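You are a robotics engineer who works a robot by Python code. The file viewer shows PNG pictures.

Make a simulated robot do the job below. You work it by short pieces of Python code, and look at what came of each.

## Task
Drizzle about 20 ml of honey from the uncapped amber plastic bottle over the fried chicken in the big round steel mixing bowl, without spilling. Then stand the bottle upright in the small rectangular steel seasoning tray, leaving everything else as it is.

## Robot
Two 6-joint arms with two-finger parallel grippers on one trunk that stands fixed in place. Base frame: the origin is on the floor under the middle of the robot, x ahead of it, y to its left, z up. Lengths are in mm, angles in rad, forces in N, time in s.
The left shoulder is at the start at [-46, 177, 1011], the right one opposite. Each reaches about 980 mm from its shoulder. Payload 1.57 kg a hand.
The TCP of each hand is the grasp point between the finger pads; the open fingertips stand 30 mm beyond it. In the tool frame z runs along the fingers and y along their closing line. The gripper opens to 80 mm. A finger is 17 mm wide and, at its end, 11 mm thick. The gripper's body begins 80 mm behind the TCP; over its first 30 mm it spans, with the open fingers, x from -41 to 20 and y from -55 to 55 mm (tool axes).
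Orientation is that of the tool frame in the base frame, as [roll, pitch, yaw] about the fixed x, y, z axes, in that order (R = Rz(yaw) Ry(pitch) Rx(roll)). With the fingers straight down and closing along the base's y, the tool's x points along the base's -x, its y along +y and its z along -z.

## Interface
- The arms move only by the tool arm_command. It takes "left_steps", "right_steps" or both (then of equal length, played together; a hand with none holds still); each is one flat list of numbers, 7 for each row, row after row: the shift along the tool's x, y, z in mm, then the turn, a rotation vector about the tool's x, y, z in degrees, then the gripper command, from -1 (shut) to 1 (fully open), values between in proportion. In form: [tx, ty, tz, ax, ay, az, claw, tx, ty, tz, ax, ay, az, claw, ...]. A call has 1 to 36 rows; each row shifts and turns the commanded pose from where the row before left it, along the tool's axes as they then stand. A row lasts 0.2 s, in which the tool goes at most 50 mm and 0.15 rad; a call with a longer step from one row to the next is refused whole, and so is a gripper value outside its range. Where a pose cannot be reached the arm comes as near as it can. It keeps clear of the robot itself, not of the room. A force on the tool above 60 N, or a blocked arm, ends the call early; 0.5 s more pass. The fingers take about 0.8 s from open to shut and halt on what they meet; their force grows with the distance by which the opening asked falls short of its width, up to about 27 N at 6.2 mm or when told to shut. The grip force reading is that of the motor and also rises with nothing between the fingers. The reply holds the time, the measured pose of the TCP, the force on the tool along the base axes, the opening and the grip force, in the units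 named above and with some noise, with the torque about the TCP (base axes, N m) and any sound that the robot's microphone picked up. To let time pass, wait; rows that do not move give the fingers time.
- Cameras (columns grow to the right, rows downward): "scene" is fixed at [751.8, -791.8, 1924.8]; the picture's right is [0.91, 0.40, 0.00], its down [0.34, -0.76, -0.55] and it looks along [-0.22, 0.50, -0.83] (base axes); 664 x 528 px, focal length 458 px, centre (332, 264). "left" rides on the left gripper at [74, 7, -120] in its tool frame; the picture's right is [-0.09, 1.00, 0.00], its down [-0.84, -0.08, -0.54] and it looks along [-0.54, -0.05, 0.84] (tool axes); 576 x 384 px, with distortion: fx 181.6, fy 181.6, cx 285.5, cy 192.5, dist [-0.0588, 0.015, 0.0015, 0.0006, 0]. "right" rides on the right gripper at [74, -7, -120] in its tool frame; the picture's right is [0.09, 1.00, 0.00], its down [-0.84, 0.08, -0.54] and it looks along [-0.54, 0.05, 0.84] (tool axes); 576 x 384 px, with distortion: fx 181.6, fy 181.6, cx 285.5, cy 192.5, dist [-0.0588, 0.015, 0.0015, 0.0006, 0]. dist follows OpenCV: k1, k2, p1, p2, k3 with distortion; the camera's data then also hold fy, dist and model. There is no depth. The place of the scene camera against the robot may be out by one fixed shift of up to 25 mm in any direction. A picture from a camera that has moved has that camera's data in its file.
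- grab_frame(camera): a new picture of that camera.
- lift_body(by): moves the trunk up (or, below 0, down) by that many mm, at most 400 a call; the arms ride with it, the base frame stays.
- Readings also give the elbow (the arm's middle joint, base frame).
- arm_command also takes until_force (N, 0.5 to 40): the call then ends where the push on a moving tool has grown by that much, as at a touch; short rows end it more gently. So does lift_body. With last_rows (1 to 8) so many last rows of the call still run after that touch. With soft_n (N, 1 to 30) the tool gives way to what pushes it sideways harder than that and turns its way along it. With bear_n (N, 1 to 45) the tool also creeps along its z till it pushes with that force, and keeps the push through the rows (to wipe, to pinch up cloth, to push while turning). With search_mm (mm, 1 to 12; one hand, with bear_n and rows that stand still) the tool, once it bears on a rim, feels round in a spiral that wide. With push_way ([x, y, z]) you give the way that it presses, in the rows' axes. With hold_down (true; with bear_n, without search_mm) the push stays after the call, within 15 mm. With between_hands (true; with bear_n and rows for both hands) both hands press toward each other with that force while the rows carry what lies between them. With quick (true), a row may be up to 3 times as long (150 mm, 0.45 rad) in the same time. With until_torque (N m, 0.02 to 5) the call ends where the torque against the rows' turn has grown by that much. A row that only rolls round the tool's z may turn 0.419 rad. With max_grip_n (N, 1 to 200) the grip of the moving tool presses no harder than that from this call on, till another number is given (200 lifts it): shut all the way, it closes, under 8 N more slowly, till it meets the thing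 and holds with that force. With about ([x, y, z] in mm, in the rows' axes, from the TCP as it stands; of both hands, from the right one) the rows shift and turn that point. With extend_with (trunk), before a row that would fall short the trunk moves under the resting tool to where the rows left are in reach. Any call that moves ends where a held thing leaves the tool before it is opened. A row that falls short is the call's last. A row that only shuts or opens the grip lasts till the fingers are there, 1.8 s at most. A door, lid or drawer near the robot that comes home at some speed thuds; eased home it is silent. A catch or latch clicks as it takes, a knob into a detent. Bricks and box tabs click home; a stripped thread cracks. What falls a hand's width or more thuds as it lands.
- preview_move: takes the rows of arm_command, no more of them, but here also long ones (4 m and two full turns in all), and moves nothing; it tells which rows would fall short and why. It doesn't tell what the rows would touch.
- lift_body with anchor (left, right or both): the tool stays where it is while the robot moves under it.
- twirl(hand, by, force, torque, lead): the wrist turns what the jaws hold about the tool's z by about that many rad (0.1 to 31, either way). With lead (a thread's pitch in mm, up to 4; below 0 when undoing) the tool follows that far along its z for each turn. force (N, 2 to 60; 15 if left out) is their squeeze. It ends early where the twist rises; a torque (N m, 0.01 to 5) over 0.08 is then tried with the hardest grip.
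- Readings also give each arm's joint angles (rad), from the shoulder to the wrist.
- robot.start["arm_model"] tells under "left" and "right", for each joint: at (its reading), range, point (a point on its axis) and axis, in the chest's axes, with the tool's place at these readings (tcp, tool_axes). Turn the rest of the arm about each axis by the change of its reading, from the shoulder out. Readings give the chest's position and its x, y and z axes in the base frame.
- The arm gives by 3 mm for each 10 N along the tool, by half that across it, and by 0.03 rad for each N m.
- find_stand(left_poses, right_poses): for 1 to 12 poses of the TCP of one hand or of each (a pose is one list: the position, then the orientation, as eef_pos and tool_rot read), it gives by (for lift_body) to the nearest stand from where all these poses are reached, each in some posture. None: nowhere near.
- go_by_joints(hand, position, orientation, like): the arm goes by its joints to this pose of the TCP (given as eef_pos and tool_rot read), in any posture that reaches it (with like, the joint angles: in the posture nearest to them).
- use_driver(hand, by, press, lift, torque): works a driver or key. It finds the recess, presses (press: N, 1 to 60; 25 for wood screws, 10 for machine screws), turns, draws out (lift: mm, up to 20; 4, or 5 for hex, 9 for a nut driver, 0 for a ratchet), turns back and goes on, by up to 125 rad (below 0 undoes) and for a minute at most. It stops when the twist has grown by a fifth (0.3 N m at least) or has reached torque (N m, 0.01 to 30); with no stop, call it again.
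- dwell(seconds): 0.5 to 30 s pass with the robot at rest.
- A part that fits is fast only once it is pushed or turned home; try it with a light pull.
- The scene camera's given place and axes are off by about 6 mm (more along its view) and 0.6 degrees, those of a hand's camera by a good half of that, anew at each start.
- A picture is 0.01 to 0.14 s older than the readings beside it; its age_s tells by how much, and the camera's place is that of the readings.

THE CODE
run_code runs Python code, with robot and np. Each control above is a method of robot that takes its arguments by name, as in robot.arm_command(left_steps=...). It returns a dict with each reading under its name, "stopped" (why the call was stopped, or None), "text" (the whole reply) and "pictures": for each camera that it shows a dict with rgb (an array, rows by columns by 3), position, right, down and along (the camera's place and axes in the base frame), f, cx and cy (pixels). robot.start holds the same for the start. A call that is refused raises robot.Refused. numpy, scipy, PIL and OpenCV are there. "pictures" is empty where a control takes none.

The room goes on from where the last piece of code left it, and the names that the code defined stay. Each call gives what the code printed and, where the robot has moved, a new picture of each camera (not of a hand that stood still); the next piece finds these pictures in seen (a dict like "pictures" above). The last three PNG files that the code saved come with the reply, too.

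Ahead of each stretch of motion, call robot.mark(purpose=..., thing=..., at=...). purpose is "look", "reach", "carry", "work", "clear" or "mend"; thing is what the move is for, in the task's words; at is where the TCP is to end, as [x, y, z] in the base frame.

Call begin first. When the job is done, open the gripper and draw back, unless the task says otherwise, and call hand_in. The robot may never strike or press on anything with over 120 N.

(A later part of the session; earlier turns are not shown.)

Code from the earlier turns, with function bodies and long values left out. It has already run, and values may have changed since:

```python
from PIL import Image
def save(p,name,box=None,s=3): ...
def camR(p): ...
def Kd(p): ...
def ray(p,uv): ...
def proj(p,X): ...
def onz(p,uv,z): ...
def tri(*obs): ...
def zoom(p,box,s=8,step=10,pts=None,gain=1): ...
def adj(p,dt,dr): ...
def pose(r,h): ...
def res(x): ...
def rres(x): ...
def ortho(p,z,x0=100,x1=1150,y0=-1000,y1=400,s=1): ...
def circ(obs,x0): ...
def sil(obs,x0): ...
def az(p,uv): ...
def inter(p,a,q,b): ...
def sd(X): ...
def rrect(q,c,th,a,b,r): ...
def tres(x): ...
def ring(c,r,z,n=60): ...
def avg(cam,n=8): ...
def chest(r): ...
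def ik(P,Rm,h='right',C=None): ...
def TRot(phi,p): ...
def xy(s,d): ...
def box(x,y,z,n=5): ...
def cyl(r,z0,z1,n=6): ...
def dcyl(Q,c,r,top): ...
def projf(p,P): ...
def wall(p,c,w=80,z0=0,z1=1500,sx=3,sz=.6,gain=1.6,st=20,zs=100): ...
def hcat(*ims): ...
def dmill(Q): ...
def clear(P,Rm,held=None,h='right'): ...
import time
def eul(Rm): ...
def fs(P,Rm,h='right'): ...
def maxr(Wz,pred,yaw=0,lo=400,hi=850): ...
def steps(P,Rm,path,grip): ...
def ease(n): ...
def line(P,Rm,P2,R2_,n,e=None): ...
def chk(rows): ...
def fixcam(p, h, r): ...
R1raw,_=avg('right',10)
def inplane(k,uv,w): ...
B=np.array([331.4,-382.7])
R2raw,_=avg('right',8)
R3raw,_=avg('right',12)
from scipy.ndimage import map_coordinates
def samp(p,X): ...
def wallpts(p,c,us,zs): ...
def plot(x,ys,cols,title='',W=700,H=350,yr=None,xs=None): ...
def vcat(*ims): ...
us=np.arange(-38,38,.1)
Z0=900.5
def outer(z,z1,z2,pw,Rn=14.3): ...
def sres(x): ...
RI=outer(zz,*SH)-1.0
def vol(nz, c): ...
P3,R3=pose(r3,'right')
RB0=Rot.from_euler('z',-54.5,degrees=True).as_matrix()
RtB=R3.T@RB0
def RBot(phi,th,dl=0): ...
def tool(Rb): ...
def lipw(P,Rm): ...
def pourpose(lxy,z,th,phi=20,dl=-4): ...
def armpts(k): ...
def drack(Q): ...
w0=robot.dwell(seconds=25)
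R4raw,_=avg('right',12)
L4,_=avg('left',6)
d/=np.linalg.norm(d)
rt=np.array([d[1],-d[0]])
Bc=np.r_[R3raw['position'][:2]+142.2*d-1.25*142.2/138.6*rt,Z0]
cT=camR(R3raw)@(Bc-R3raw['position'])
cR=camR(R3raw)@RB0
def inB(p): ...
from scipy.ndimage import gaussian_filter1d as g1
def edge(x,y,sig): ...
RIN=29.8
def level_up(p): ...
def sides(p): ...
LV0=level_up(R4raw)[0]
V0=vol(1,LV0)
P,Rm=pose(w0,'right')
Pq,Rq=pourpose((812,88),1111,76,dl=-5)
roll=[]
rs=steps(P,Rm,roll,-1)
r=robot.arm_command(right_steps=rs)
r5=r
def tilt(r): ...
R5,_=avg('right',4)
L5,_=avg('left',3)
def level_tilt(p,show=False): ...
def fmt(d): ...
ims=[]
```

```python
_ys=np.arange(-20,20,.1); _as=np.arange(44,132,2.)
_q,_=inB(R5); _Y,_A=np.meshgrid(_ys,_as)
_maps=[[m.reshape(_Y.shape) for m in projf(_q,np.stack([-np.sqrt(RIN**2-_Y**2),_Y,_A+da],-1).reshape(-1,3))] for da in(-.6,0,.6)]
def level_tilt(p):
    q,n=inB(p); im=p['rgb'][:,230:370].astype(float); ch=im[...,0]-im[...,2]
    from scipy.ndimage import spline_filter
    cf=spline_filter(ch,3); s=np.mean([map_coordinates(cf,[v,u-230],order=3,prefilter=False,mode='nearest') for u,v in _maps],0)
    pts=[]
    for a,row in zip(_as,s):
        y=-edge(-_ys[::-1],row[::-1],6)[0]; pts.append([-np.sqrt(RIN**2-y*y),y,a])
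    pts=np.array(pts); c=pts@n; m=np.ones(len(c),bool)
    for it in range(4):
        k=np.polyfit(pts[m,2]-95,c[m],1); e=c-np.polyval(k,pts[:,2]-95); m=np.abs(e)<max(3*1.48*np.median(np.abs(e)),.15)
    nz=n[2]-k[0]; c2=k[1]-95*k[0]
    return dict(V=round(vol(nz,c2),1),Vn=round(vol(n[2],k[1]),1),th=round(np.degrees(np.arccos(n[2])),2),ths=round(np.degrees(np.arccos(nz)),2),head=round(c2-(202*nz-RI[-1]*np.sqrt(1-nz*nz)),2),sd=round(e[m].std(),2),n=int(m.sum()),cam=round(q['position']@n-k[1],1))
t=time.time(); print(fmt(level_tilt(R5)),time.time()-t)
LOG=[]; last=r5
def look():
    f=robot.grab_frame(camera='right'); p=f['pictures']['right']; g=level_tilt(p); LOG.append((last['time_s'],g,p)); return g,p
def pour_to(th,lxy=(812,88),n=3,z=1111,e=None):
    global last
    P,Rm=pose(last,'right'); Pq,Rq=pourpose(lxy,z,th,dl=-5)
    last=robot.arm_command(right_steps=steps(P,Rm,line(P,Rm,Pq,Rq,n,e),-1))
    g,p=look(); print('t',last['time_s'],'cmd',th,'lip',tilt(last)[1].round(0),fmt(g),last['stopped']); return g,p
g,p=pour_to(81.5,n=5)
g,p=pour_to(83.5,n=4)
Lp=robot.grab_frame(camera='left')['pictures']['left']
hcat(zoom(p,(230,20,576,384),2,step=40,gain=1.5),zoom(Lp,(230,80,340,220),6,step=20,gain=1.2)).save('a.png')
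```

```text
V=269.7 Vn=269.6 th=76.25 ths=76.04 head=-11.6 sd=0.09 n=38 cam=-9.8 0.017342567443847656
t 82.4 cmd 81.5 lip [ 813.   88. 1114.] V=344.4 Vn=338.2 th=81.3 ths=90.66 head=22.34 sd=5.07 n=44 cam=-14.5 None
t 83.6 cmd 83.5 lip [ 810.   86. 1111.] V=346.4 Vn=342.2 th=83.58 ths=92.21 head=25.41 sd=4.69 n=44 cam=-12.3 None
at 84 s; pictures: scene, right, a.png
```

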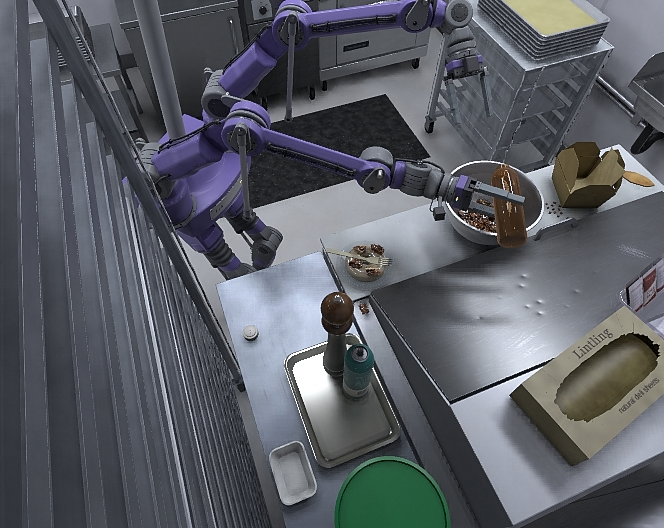

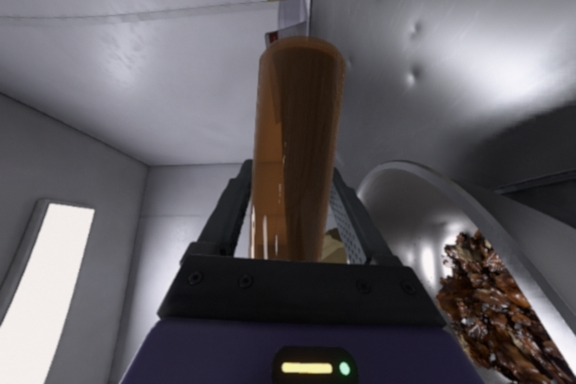

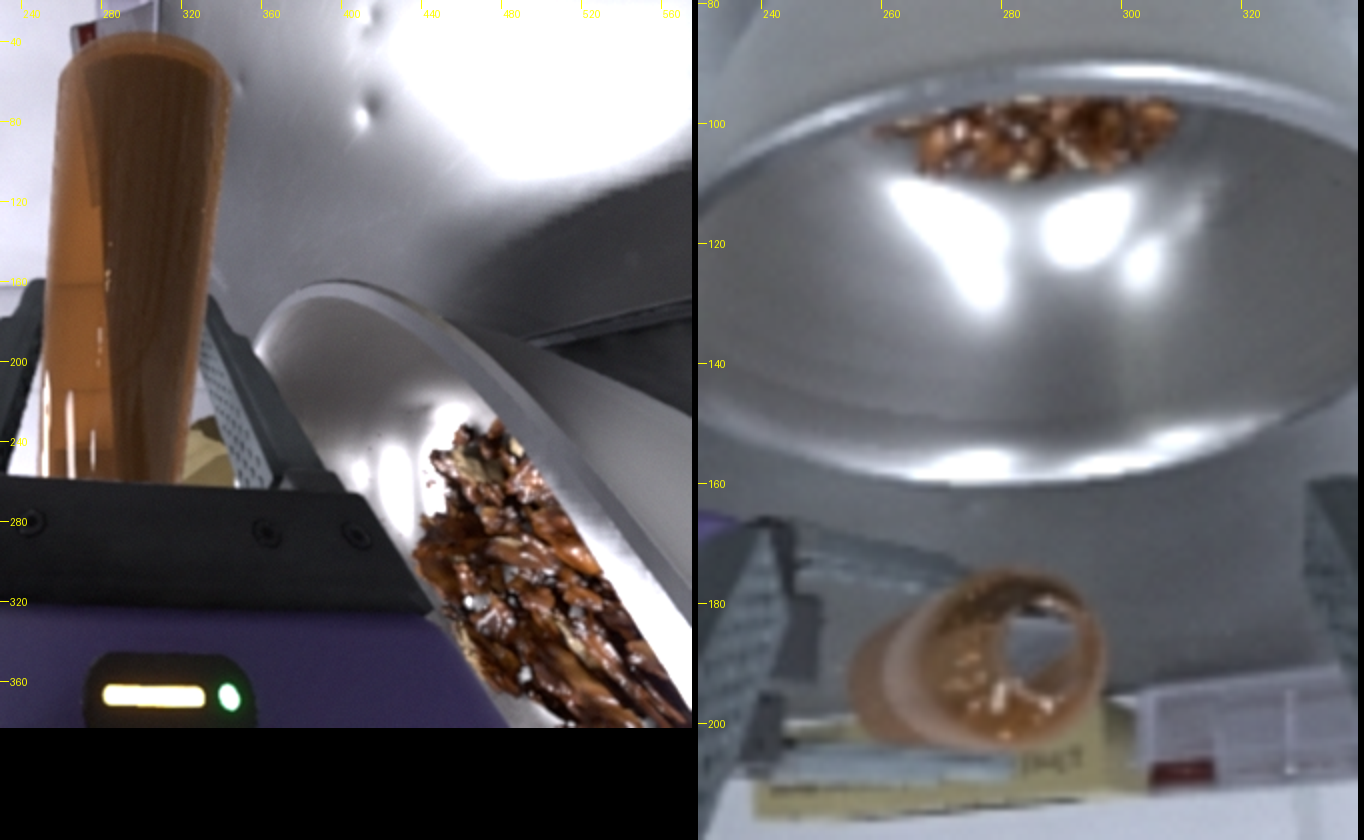

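```python
from scipy.optimize import brentq
from scipy.ndimage import spline_filter
def level_tilt(p,dbg=False):
    q,n=inB(p); im=p['rgb'][:,230:370].astype(float); ch=im[...,0]-im[...,2]
    cf=spline_filter(ch,3); s=np.mean([map_coordinates(cf,[v,u-230],order=3,prefilter=False,mode='nearest') for u,v in _maps],0)
    c0=brentq(lambda c:vol(n[2],c)-257,-60,120); pts=[];gs=[]
    for a,row in zip(_as,s):
        cc=np.c_[-np.sqrt(RIN**2-_ys**2),_ys,np.full(len(_ys),a)]@n; w=np.abs(cc-c0)<4.5
        y,g=edge(-_ys[w][::-1],row[w][::-1],6); y=-y; pts.append([-np.sqrt(RIN**2-y*y),y,a]); gs.append(g)
    pts=np.array(pts); c=pts@n; e=c-np.median(c); m=np.abs(e)<.6
    for it in range(4):
        k=np.polyfit(pts[m,2]-95,c[m],1); e=c-np.polyval(k,pts[:,2]-95); m=np.abs(e)<min(max(3*1.48*np.median(np.abs(e)),.15),.6)
    if dbg: print(np.round(c-c0,2))
    nz=n[2]-k[0]; c2=k[1]-95*k[0]
    return dict(V=round(vol(nz,c2),1),Vn=round(vol(n[2],k[1]),1),th=round(np.degrees(np.arccos(n[2])),2),ths=round(np.degrees(np.arccos(nz)),2),head=round(c2-(202*nz-RI[-1]*np.sqrt(1-nz*nz)),2),sd=round(e[m].std(),2),n=int(m.sum()),cam=round(q['position']@n-k[1],1))
for p in [R5]+[l[2] for l in LOG]: print(fmt(level_tilt(p,True)))
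hcat(*[zoom(p,(245,90,315,265),6,gain=1.6) for p in [R5]+[l[2] for l in LOG]]).save('a.png')
```

```text
[1.48 1.49 1.55 1.35 1.47 1.48 1.47 1.33 1.21 1.24 1.2  1.27 1.28 1.33 1.44 1.45 1.46 1.51 1.45 1.38 1.4  1.42 1.35 1.23 1.26 1.37 1.3  1.34 1.26
 1.16 1.27 1.25 1.18 1.18 1.11 1.14 1.18 1.21 1.23 1.1  1.05 1.   0.87 0.54]
V=269.5 Vn=269.4 th=76.25 ths=75.99 head=-11.73 sd=0.1 n=43 cam=-9.7
[3.37 3.22 3.28 3.23 3.31 3.29 3.19 3.08 3.09 3.13 3.02 3.03 3.13 3.31 3.27 2.11 2.55 2.95 2.99 2.97 2.9  2.82 2.52 2.58 2.58 2.61 2.74 2.76 2.83
 2.54 2.59 2.69 2.56 2.32 2.2  2.11 2.13 2.08 1.85 1.82 1.9  2.02 1.28 1.16]
V=284.4 Vn=284.5 th=81.3 ths=80.31 head=-2.12 sd=0.17 n=41 cam=-9.5
[2.18 3.17 3.16 3.4  3.33 3.47 3.32 3.32 3.46 3.47 3.46 3.44 3.17 3.14 2.96 3.23 3.53 3.38 3.31 3.29 3.1  2.81 2.83 2.87 2.95 2.9  2.84 2.78 2.69
 2.7  2.57 2.5  2.43 2.5  2.41 2.3  2.24 2.04 2.04 1.95 1.95 1.3  1.05 1.44]
V=286.6 Vn=287.0 th=83.58 ths=82.51 head=2.17 sd=0.2 n=40 cam=-7.2
at 84 s; pictures: a.png
```

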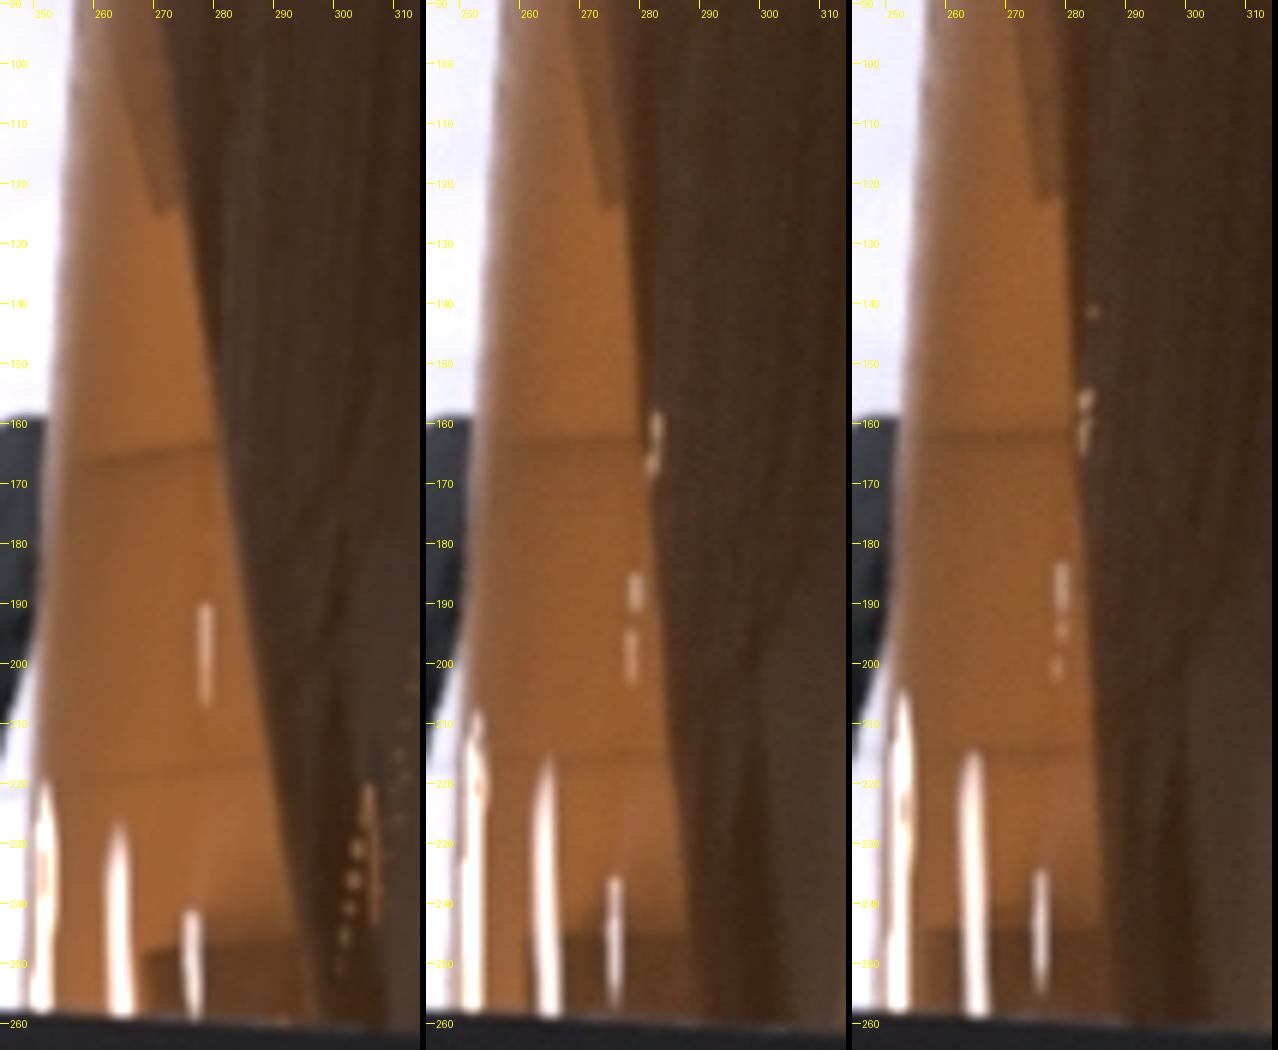

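```python
def wait(s):
    global last
    last=robot.dwell(seconds=s); g,p=look(); print('t',last['time_s'],'F',last['right_mean force'][2],fmt(g)); return g,p
for i in range(3): g,p=wait(.6)
print(level_tilt(p,True),sides(p))
Lp=robot.grab_frame(camera='left')['pictures']['left']
hcat(zoom(p,(230,20,576,384),2,step=40,gain=1.5),zoom(Lp,(230,80,340,220),6,step=20,gain=1.2)).save('a.png')
```

```text
t 86.7 F -3.89 V=285.6 Vn=285.7 th=83.55 ths=83.49 head=3.89 sd=0.16 n=44 cam=-7.1
t 87.3 F -4.01 V=284.9 Vn=285.0 th=83.56 ths=83.37 head=3.6 sd=0.18 n=43 cam=-7.1
t 87.9 F -3.74 V=285.2 Vn=285.3 th=83.55 ths=83.43 head=3.74 sd=0.17 n=43 cam=-7.1
[2.28 2.53 2.58 2.82 2.69 2.71 2.71 2.56 2.51 2.51 2.58 2.67 2.64 2.6  2.72 2.77 2.93 2.88 2.84 2.75 2.52 2.42 2.36 2.35 2.41 2.57 2.5  2.58 2.69
 2.75 2.75 2.85 2.78 2.73 2.56 2.48 2.46 2.6  2.55 2.37 2.29 2.41 2.05 1.9 ]
{'V': np.float64(285.2), 'Vn': np.float64(285.3), 'th': np.float64(83.55), 'ths': np.float64(83.43), 'head': np.float64(3.74), 'sd': np.float64(0.17), 'n': 43, 'cam': np.float64(-7.1)} ([[0.4, 62.03], [0.61, 61.36], [2.62, 57.39]], np.float64(0.79))
at 88 s; pictures: scene, a.png
```

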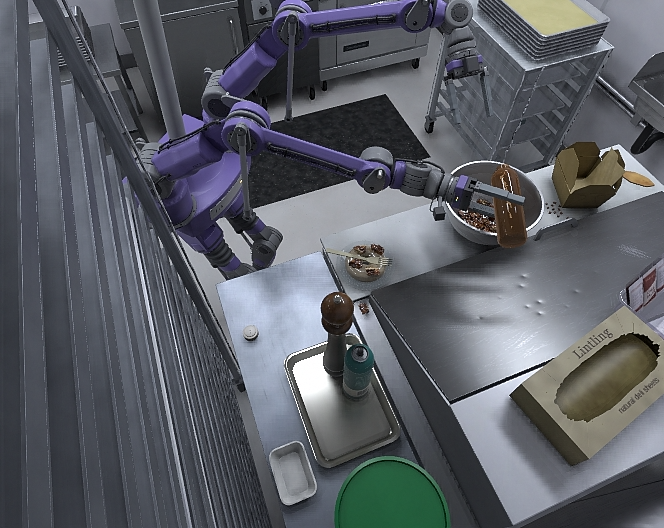

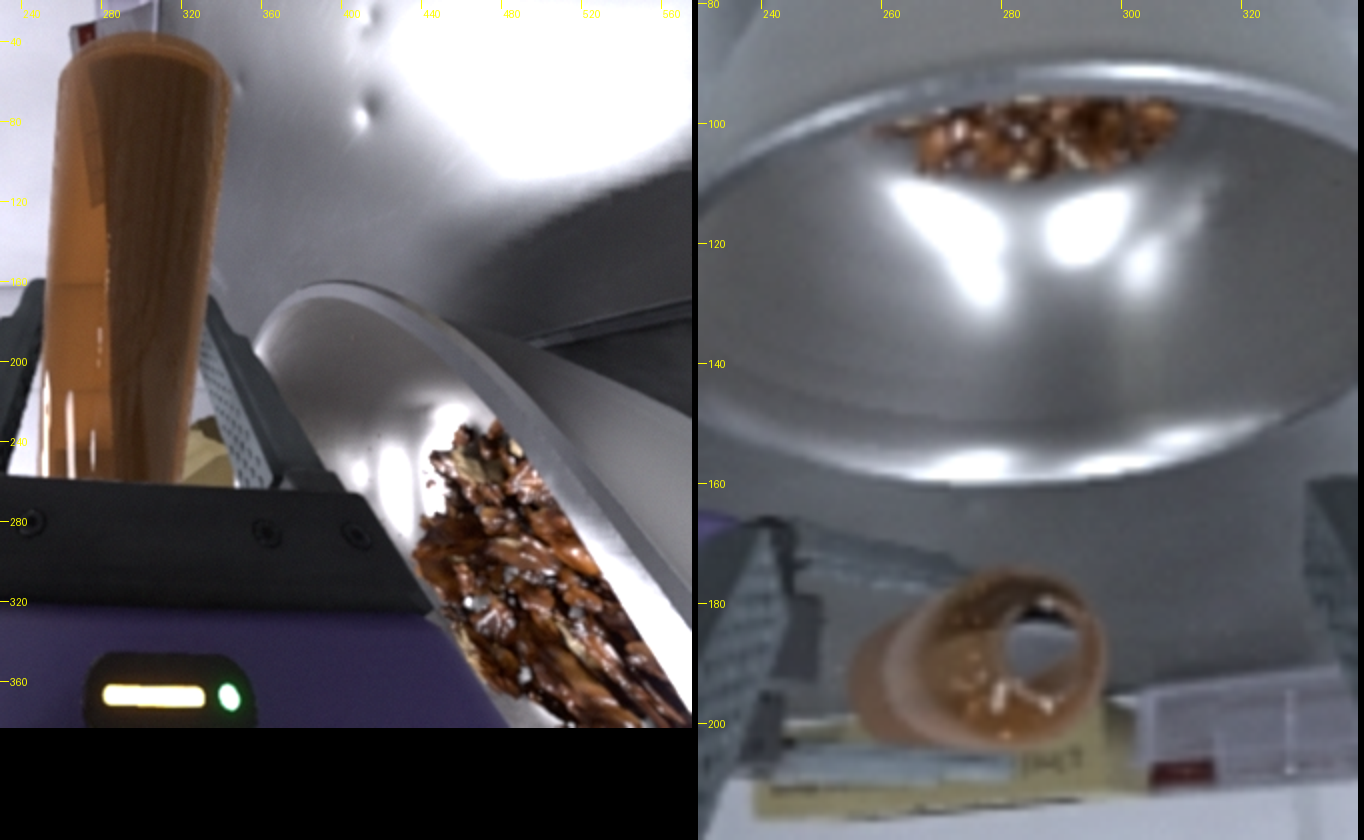

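```python
VB=285.3
g,p=pour_to(85.5,n=3)
for i in range(3):
    g,p=wait(.5)
    if g['V']<VB-10: break
Lp=robot.grab_frame(camera='left')['pictures']['left']
hcat(zoom(p,(230,20,576,384),2,step=40,gain=1.5),zoom(Lp,(230,80,340,220),6,step=20,gain=1.2)).save('a.png')
```

```text
t 88.8 cmd 85.5 lip [ 812.   90. 1106.] V=284.0 Vn=284.8 th=85.45 ths=83.83 head=4.37 sd=0.2 n=42 cam=-6.4 None
t 89.3 F -4.21 V=284.0 Vn=284.7 th=85.42 ths=83.84 head=4.38 sd=0.21 n=42 cam=-6.5
t 89.8 F -3.68 V=284.4 Vn=285.2 th=85.42 ths=83.86 head=4.46 sd=0.16 n=41 cam=-6.5
t 90.3 F -3.93 V=284.7 Vn=285.4 th=85.42 ths=83.91 head=4.58 sd=0.16 n=40 cam=-6.5
at 90 s; pictures: scene, a.png
```

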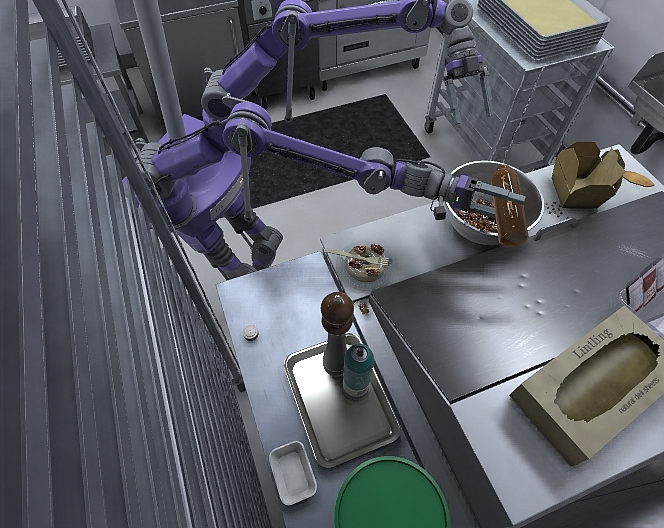

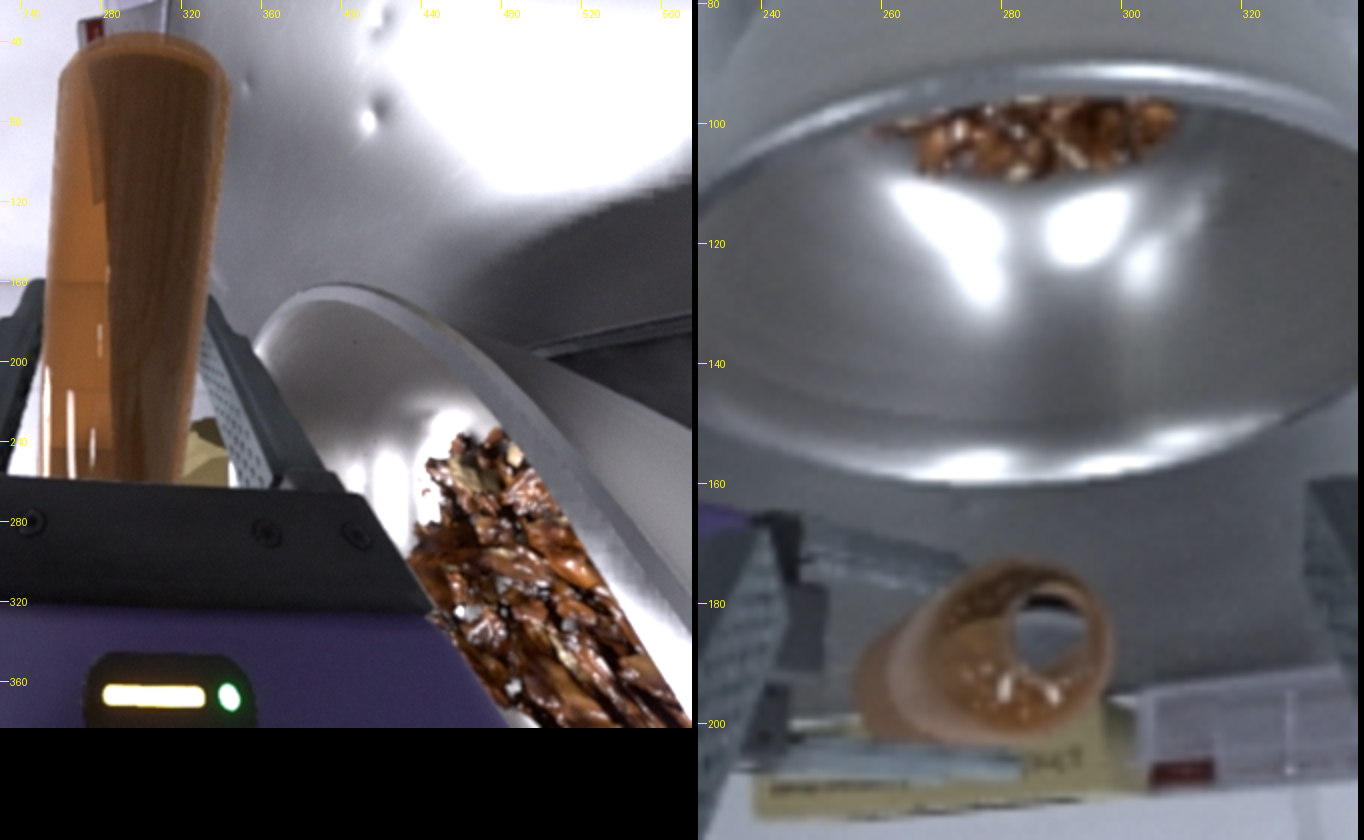

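```python
g,p=pour_to(87.5,n=3)
for i in range(3):
    g,p=wait(.5)
    if g['V']<VB-10: break
Lp=robot.grab_frame(camera='left')['pictures']['left']
hcat(zoom(p,(230,20,576,384),2,step=40,gain=1.5),zoom(Lp,(230,80,340,220),6,step=20,gain=1.2)).save('a.png')
```

```text
t 91.4 cmd 87.5 lip [ 812.   88. 1103.] V=282.7 Vn=283.6 th=87.8 ths=85.84 head=7.95 sd=0.29 n=32 cam=-6.4 None
t 91.9 F -4.13 V=280.9 Vn=282.3 th=87.81 ths=84.69 head=5.67 sd=0.26 n=34 cam=-6.3
t 92.4 F -4.39 V=280.7 Vn=282.2 th=87.8 ths=84.52 head=5.34 sd=0.25 n=32 cam=-6.2
t 92.9 F -3.97 V=283.5 Vn=284.5 th=87.8 ths=85.64 head=7.65 sd=0.26 n=32 cam=-6.4
at 93 s; pictures: scene, a.png
```

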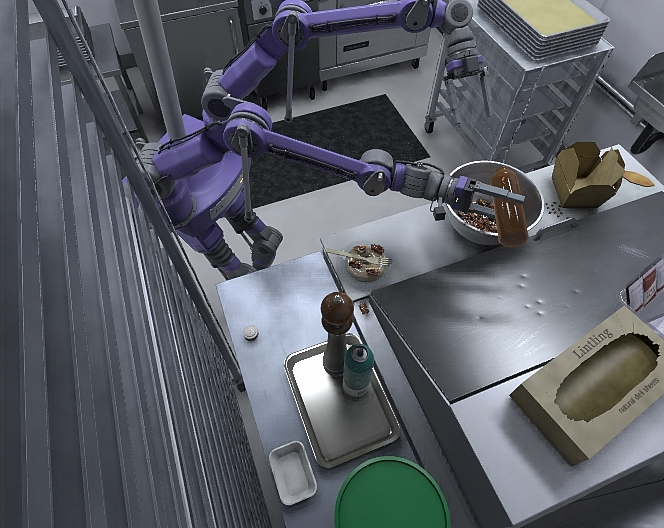

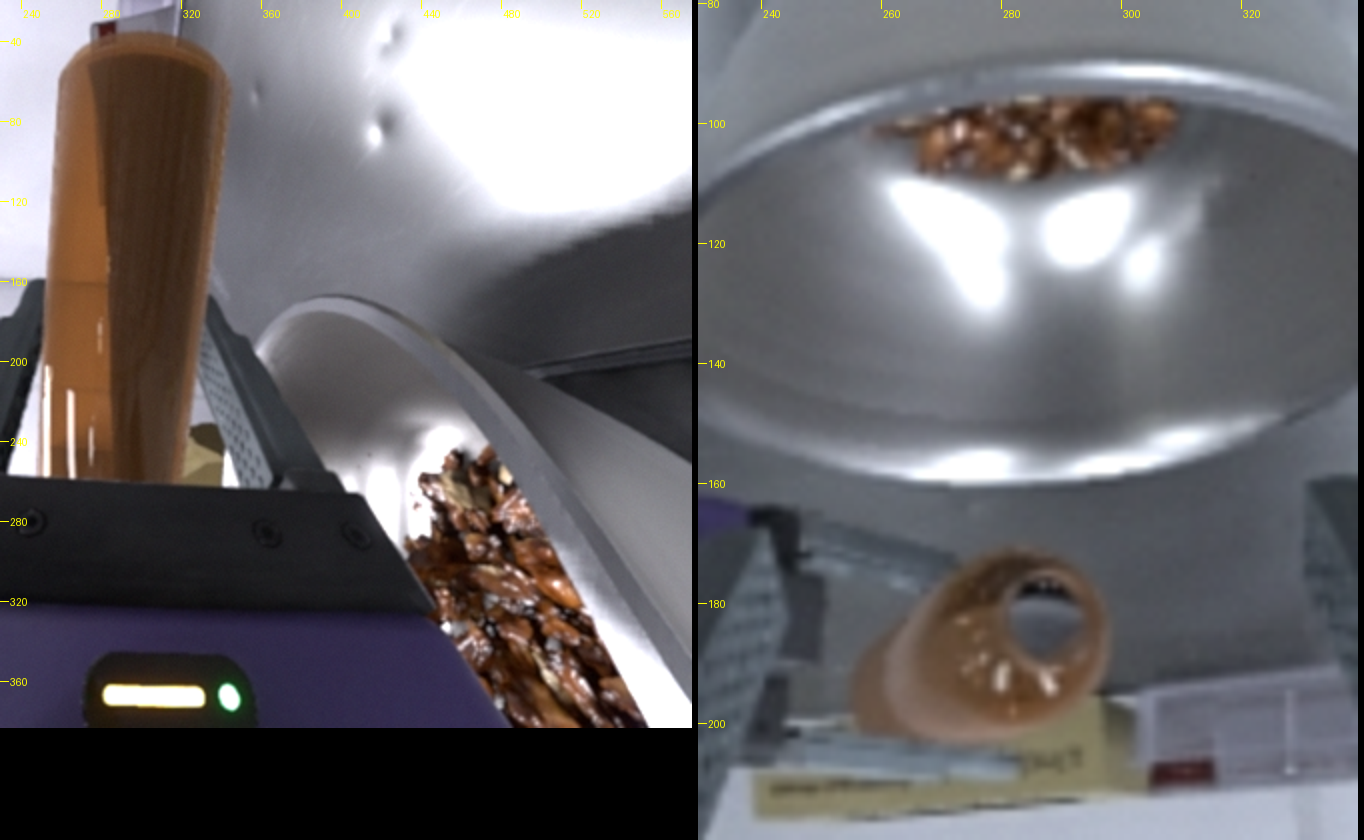

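```python
def profile(p):
    q,n=inB(p); aa=np.arange(6,146,2.); ys=np.arange(-22,22,.1); Y,A=np.meshgrid(ys,aa)
    s=samp(q,np.stack([-np.sqrt(RIN**2-Y**2),Y,A],-1)); return s,aa,ys
def strip(p):
    s,aa,ys=profile(p); return Image.fromarray(np.clip(s*2,0,255).astype('u1')).resize((220,700),Image.BICUBIC)
hcat(strip(R5),*[strip(LOG[i][2]) for i in(0,4,8,9,12)]).save('a.png')
L6,_=avg('left',5); print(_['text'])
zoom(L6,(255,95,320,205),10,gain=1.3).save('b.png')
print([ (l[0],l[1]['th']) for l in LOG])
```

```text
taken
[(82.4, np.float64(81.3)), (83.6, np.float64(83.58)), (86.7, np.float64(83.55)), (87.3, np.float64(83.56)), (87.9, np.float64(83.55)), (88.8, np.float64(85.45)), (89.3, np.float64(85.42)), (89.8, np.float64(85.42)), (90.3, np.float64(85.42)), (91.4, np.float64(87.8)), (91.9, np.float64(87.81)), (92.4, np.float64(87.8)), (92.9, np.float64(87.8))]
at 93 s; pictures: a.png, b.png
```

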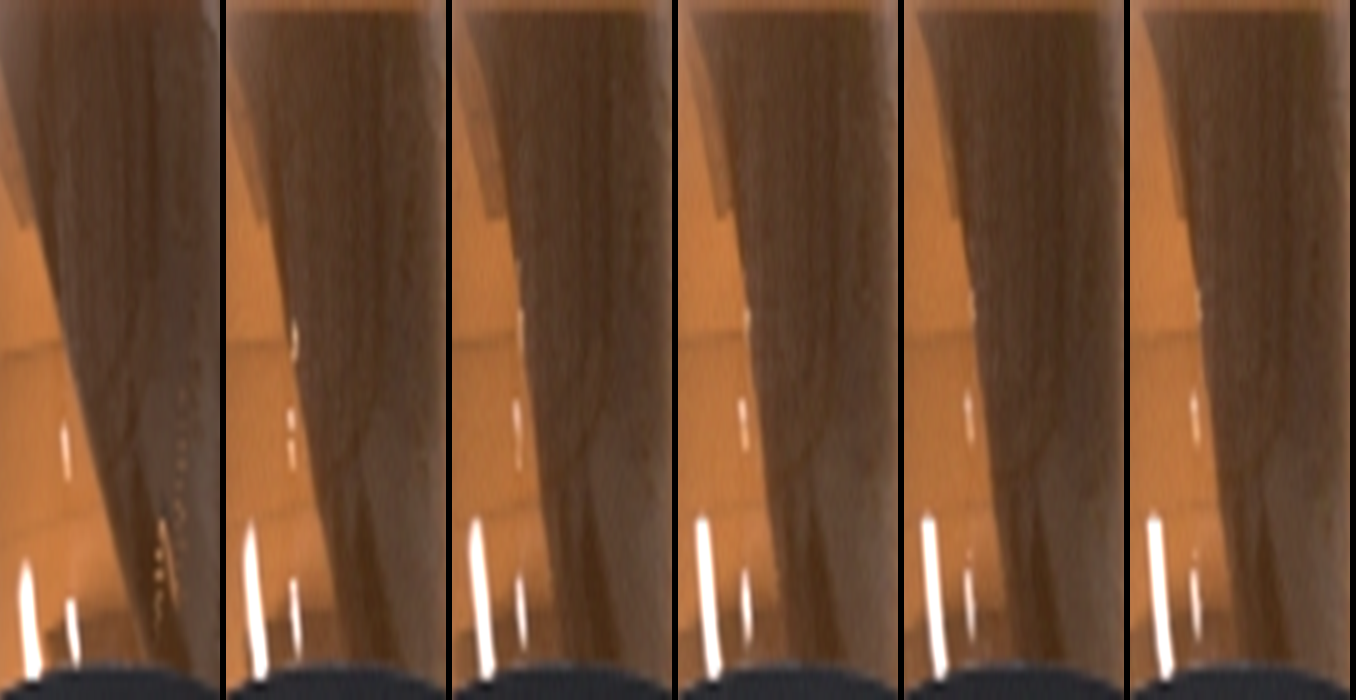

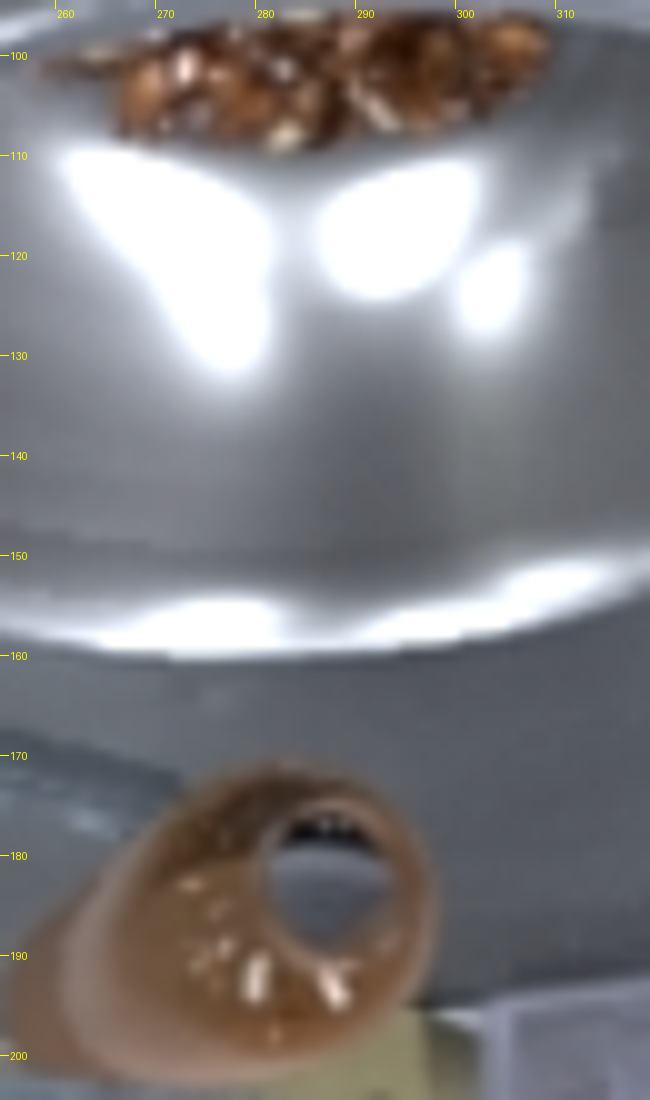

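```python
LL=[]
def lookL():
    p=robot.grab_frame(camera='left')['pictures']['left']; LL.append((last['time_s'],p)); return p
def stream(p):
    im=p['rgb'][112:166,262:312].astype(float); ch=im[...,0]-im[...,2]; ch-=np.median(ch,axis=1,keepdims=True); return np.round(np.mean(ch.max(1)),1),np.round(ch.max(),1)
for i in range(4):
    g,p=wait(.8); s=stream(lookL()); print(s)
    if s[0]>12: break
hcat(*[zoom(q,(262,95,312,205),6,gain=1.3) for t,q in LL]).save('a.png')
hcat(*[strip(l[2]) for l in LOG[-5:]]).save('b.png')
```

```text
t 93.7 F -3.99 V=280.7 Vn=282.3 th=87.8 ths=84.27 head=4.89 sd=0.24 n=32 cam=-6.2
(np.float64(6.3), np.float64(15.0))
t 94.5 F -4.28 V=280.4 Vn=282.0 th=87.8 ths=84.37 head=5.05 sd=0.26 n=33 cam=-6.2
(np.float64(3.5), np.float64(6.0))
t 95.3 F -3.94 V=283.6 Vn=284.6 th=87.8 ths=85.69 head=7.75 sd=0.28 n=33 cam=-6.5
(np.float64(3.4), np.float64(5.0))
t 96.1 F -4.1 V=283.3 Vn=284.4 th=87.8 ths=85.61 head=7.57 sd=0.25 n=32 cam=-6.4
(np.float64(6.3), np.float64(15.0))
at 96 s; pictures: scene, a.png, b.png
```

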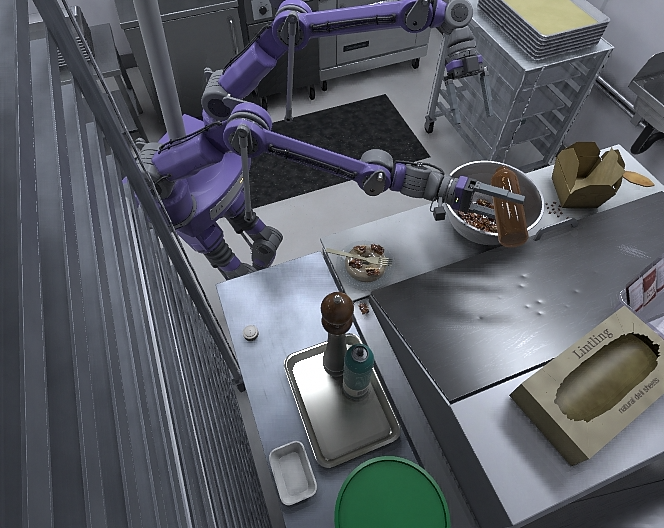

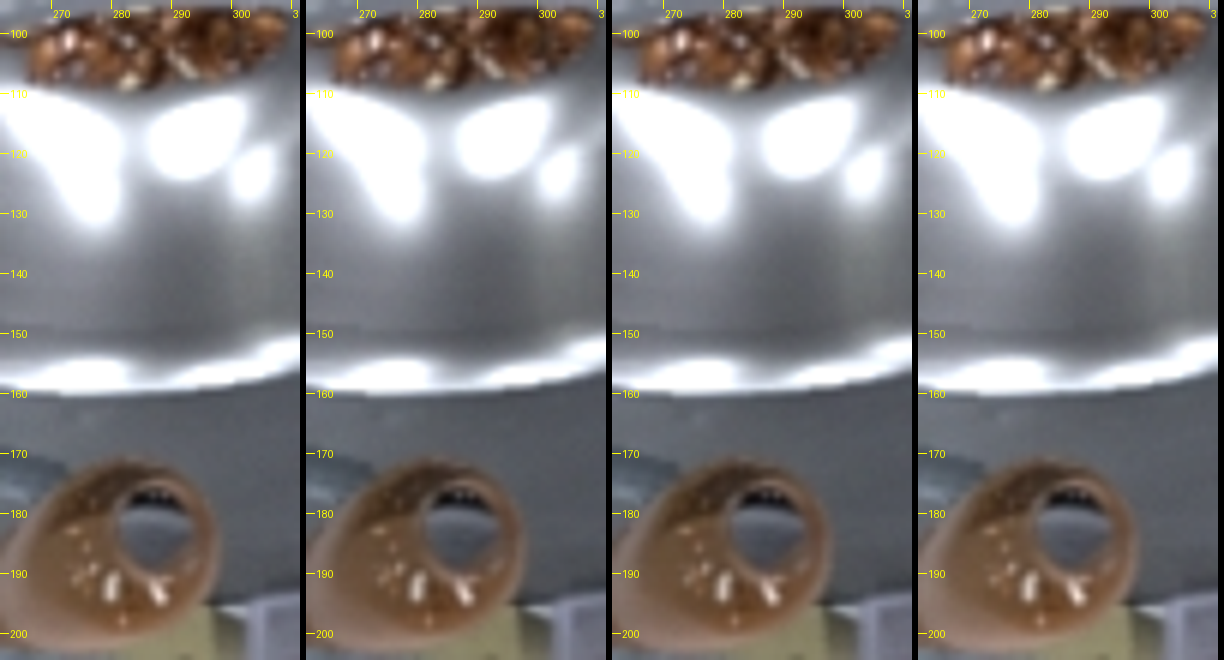

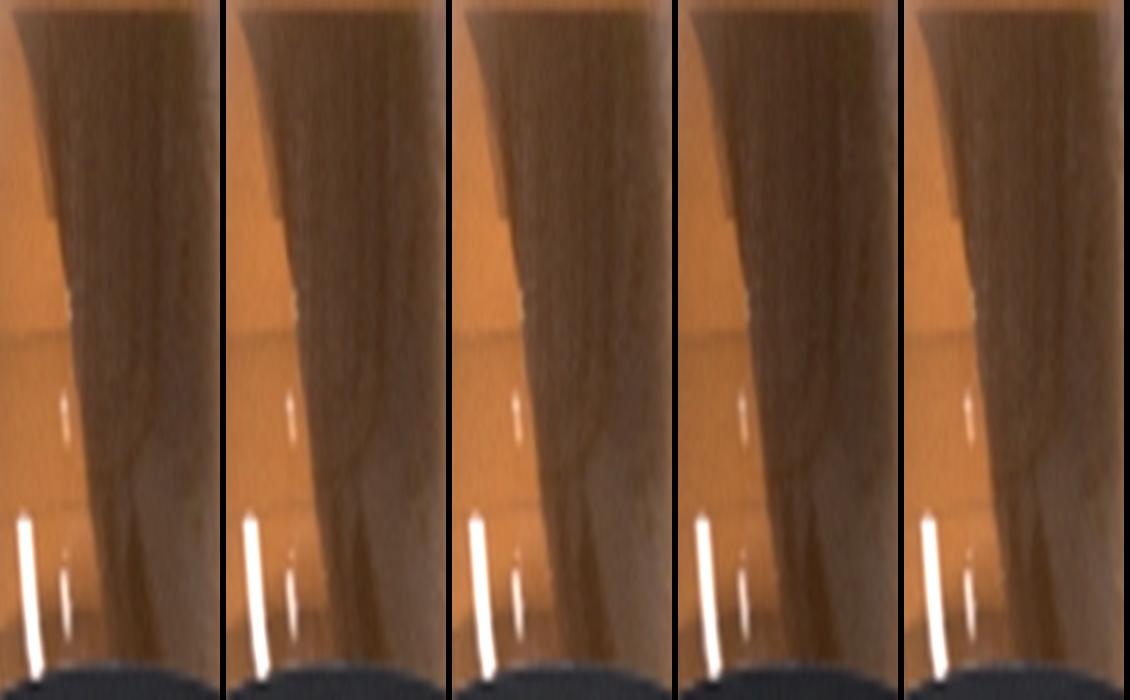

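```python
from scipy.stats import theilslopes
ya=np.arange(-16,14,.1); aa=np.arange(54,122,1.5); Y_,A_=np.meshgrid(ya,aa)
mp=[m.reshape(Y_.shape) for m in projf(_q,np.stack([-np.sqrt(RIN**2-Y_**2),Y_,A_],-1).reshape(-1,3))]
def gauge(p):
    q,n=inB(p); Rc=p['rgb'][:,230:370,0].astype(float); s=map_coordinates(Rc,[mp[1],mp[0]-230],order=1)
    br=np.median(s[:,:50],1,keepdims=True); dk=np.median(s[:,-70:],1,keepdims=True)
    f=np.clip(((s-dk)/(br-dk)-.25)/.5,0,1); y=ya[0]+f.sum(1)*.1
    k=theilslopes(y,aa-90)[0]; e=y-k*(aa-90); m=np.abs(e-np.median(e))<.6; y0=e[m].mean()
    return dict(y=round(y0,2),ths=round(90-np.degrees(np.arctan(k)),2),th=round(np.degrees(np.arccos(n[2])),2),sd=round(e[m].std(),2),n=int(m.sum()))
for l in LOG: print(l[0],fmt(gauge(l[2])))
YB=np.mean([gauge(l[2])['y'] for l in LOG[-6:]]); print(YB)
def look():
    p=robot.grab_frame(camera='right')['pictures']['right']; g=gauge(p); g['ml']=round((g['y']-YB)*10.6,1); LOG.append((last['time_s'],g,p)); return g,p
def stream(p):
    im=p['rgb'][134:150,262:312].astype(float); im=np.concatenate([im,p['rgb'][162:166,262:312].astype(float)]); ch=im[...,0]-im[...,2]; ch-=np.median(ch,axis=1,keepdims=True); return np.round(np.mean(ch.max(1)),1)
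print([stream(q) for t,q in LL]); LL=[]
for th in(89.5,91.5):
    g,p=pour_to(th,n=3); s=stream(lookL()); print(s)
    if s>7 or g['ml']>2.5: break
    g,p=wait(.8); s=stream(lookL()); print(s)
    if s>7 or g['ml']>2.5: break
hcat(*[zoom(q,(262,95,312,205),6,gain=1.3) for t,q in LL]).save('a.png')
hcat(*[strip(l[2]) for l in LOG[-5:]]).save('b.png')
```

```text
82.4 y=-6.29 ths=80.44 th=81.3 sd=0.15 n=41
83.6 y=-6.09 ths=82.16 th=83.58 sd=0.14 n=41
86.7 y=-5.57 ths=84.14 th=83.55 sd=0.19 n=45
87.3 y=-5.58 ths=84.09 th=83.56 sd=0.2 n=46
87.9 y=-5.59 ths=84.11 th=83.55 sd=0.19 n=46
88.8 y=-5.57 ths=84.08 th=85.45 sd=0.21 n=46
89.3 y=-5.58 ths=84.08 th=85.42 sd=0.21 n=46
89.8 y=-5.58 ths=84.09 th=85.42 sd=0.18 n=44
90.3 y=-5.59 ths=84.09 th=85.42 sd=0.19 n=45
91.4 y=-5.58 ths=83.99 th=87.8 sd=0.19 n=46
91.9 y=-5.59 ths=84.04 th=87.81 sd=0.2 n=46
92.4 y=-5.58 ths=84.04 th=87.8 sd=0.21 n=46
92.9 y=-5.57 ths=84.01 th=87.8 sd=0.21 n=46
93.7 y=-5.57 ths=84.0 th=87.8 sd=0.21 n=46
94.5 y=-5.57 ths=84.0 th=87.8 sd=0.2 n=46
95.3 y=-5.57 ths=84.04 th=87.8 sd=0.2 n=46
96.1 y=-5.56 ths=84.05 th=87.8 sd=0.2 n=46
-5.57
[np.float64(3.1), np.float64(2.9), np.float64(2.9), np.float64(2.8)]
t 97.2 cmd 89.5 lip [ 810.   90. 1097.] y=-5.7 ths=85.84 th=89.36 sd=0.18 n=46 ml=-1.4 None
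2.9
t 98.2 F -4.02 y=-4.7 ths=88.22 th=89.41 sd=0.16 n=46 ml=9.2
7.6
at 98 s; pictures: scene, a.png, b.png
```

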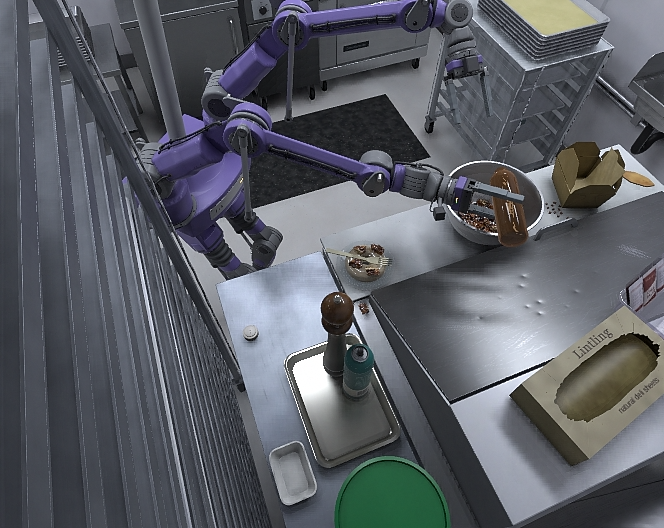

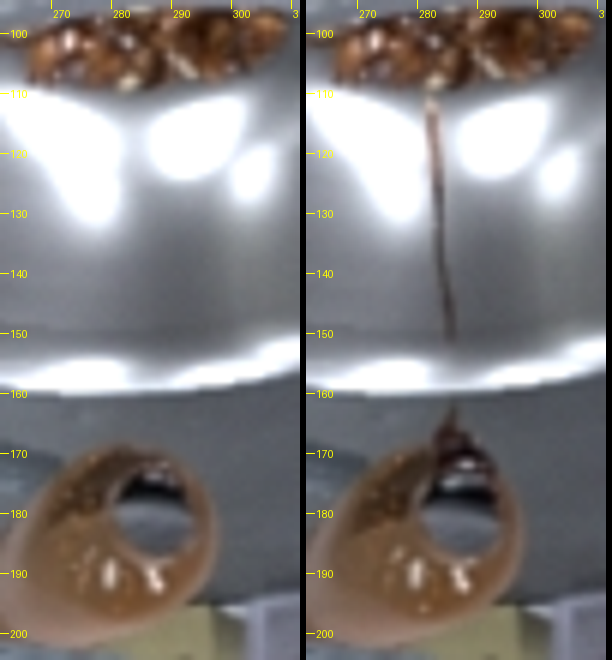

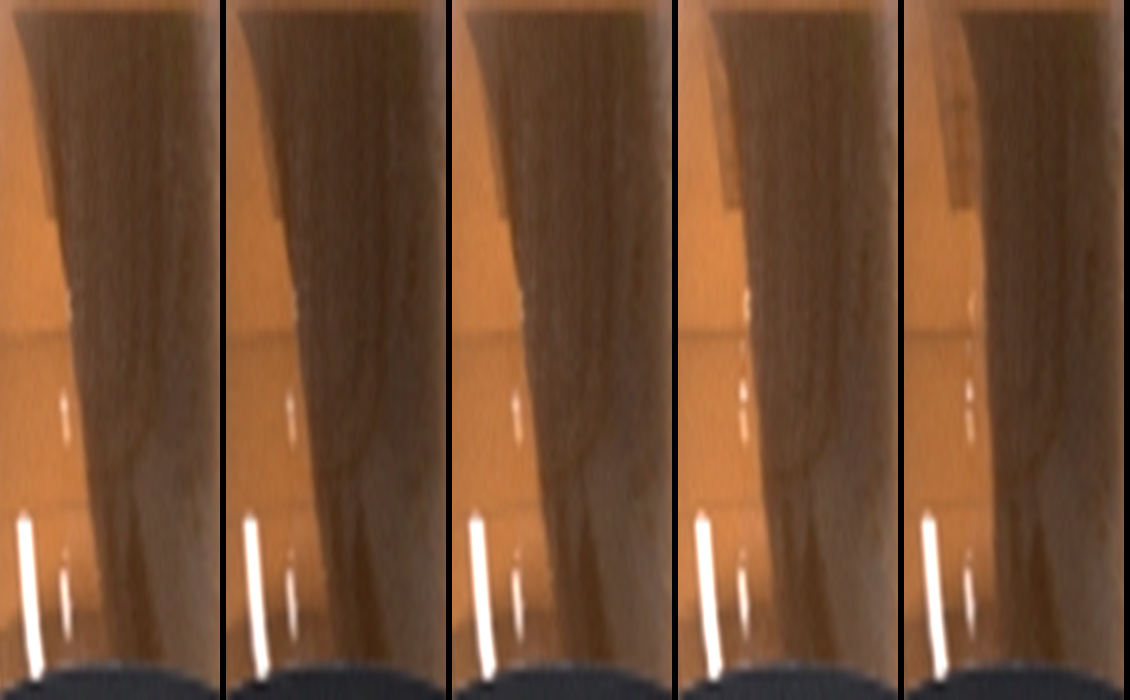

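```python
def y96(g): return g['y']+6*np.tan(np.radians(90-g['ths']))
YB96=-5.57+6*np.tan(np.radians(6))
def ml(g): return round((y96(g)-YB96)*10.6,1)
LL=[]; n0=len(LOG)
g,p=look(); print('now',fmt(g),ml(g))
sweep=[(822,76),(826,96),(808,104),(798,86),(808,72),(822,80)]
i=0
while ml(g)<14.5 and i<5:
    g,p=pour_to(89.3,sweep[i],n=2); print(ml(g)); i+=1
P,Rm=pose(last,'right'); lxy=tilt(last)[1][:2]; th0=tilt(last)[0]
back=[pourpose(lxy,np.interp(th,[45,60,77],[1135,1122,1111]),th,dl=-5*min(th/76,1)) for th in th0-np.array([4,11,18,24,29,32,33])]
last=robot.arm_command(right_steps=steps(P,Rm,back,-1)); print(last['time_s'],tilt(last),last['stopped'])
lookL(); look()
for j in range(2):
    last=robot.dwell(seconds=1); lookL(); print(last['time_s'])
hcat(*[zoom(q,(255,95,315,235),5,gain=1.3) for t,q in LL]).save('a.png')
hcat(*[strip(l[2]) for l in LOG[n0-1:]]).save('b.png')
zoom(LOG[n0][2],(230,20,576,384),3,step=40,gain=1.5).save('c.png')
```

```text
now y=-3.76 ths=89.35 th=89.42 sd=0.16 n=46 ml=19.2 13.2
t 101.5 cmd 89.3 lip [ 823.   76. 1099.] y=-3.76 ths=89.32 th=89.41 sd=0.16 n=46 ml=19.2 None
13.3
t 102.4 cmd 89.3 lip [ 828.   95. 1099.] y=-3.75 ths=89.28 th=89.28 sd=0.16 n=46 ml=19.3 None
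13.4
t 103.3 cmd 89.3 lip [ 805.  104. 1100.] y=-3.75 ths=89.29 th=89.38 sd=0.18 n=46 ml=19.3 None
13.4
t 104.2 cmd 89.3 lip [ 797.   85. 1097.] y=-3.74 ths=89.3 th=89.4 sd=0.17 n=46 ml=19.4 None
13.5
t 105.0 cmd 89.3 lip [ 812.   72. 1099.] y=-3.74 ths=89.24 th=89.25 sd=0.18 n=46 ml=19.4 None
13.6
106.7 (np.float64(55.88532381875906), array([ 811.66,   72.4 , 1177.14])) None
108.0
109.1
at 109 s; pictures: scene, right, a.png, b.png, c.png
```

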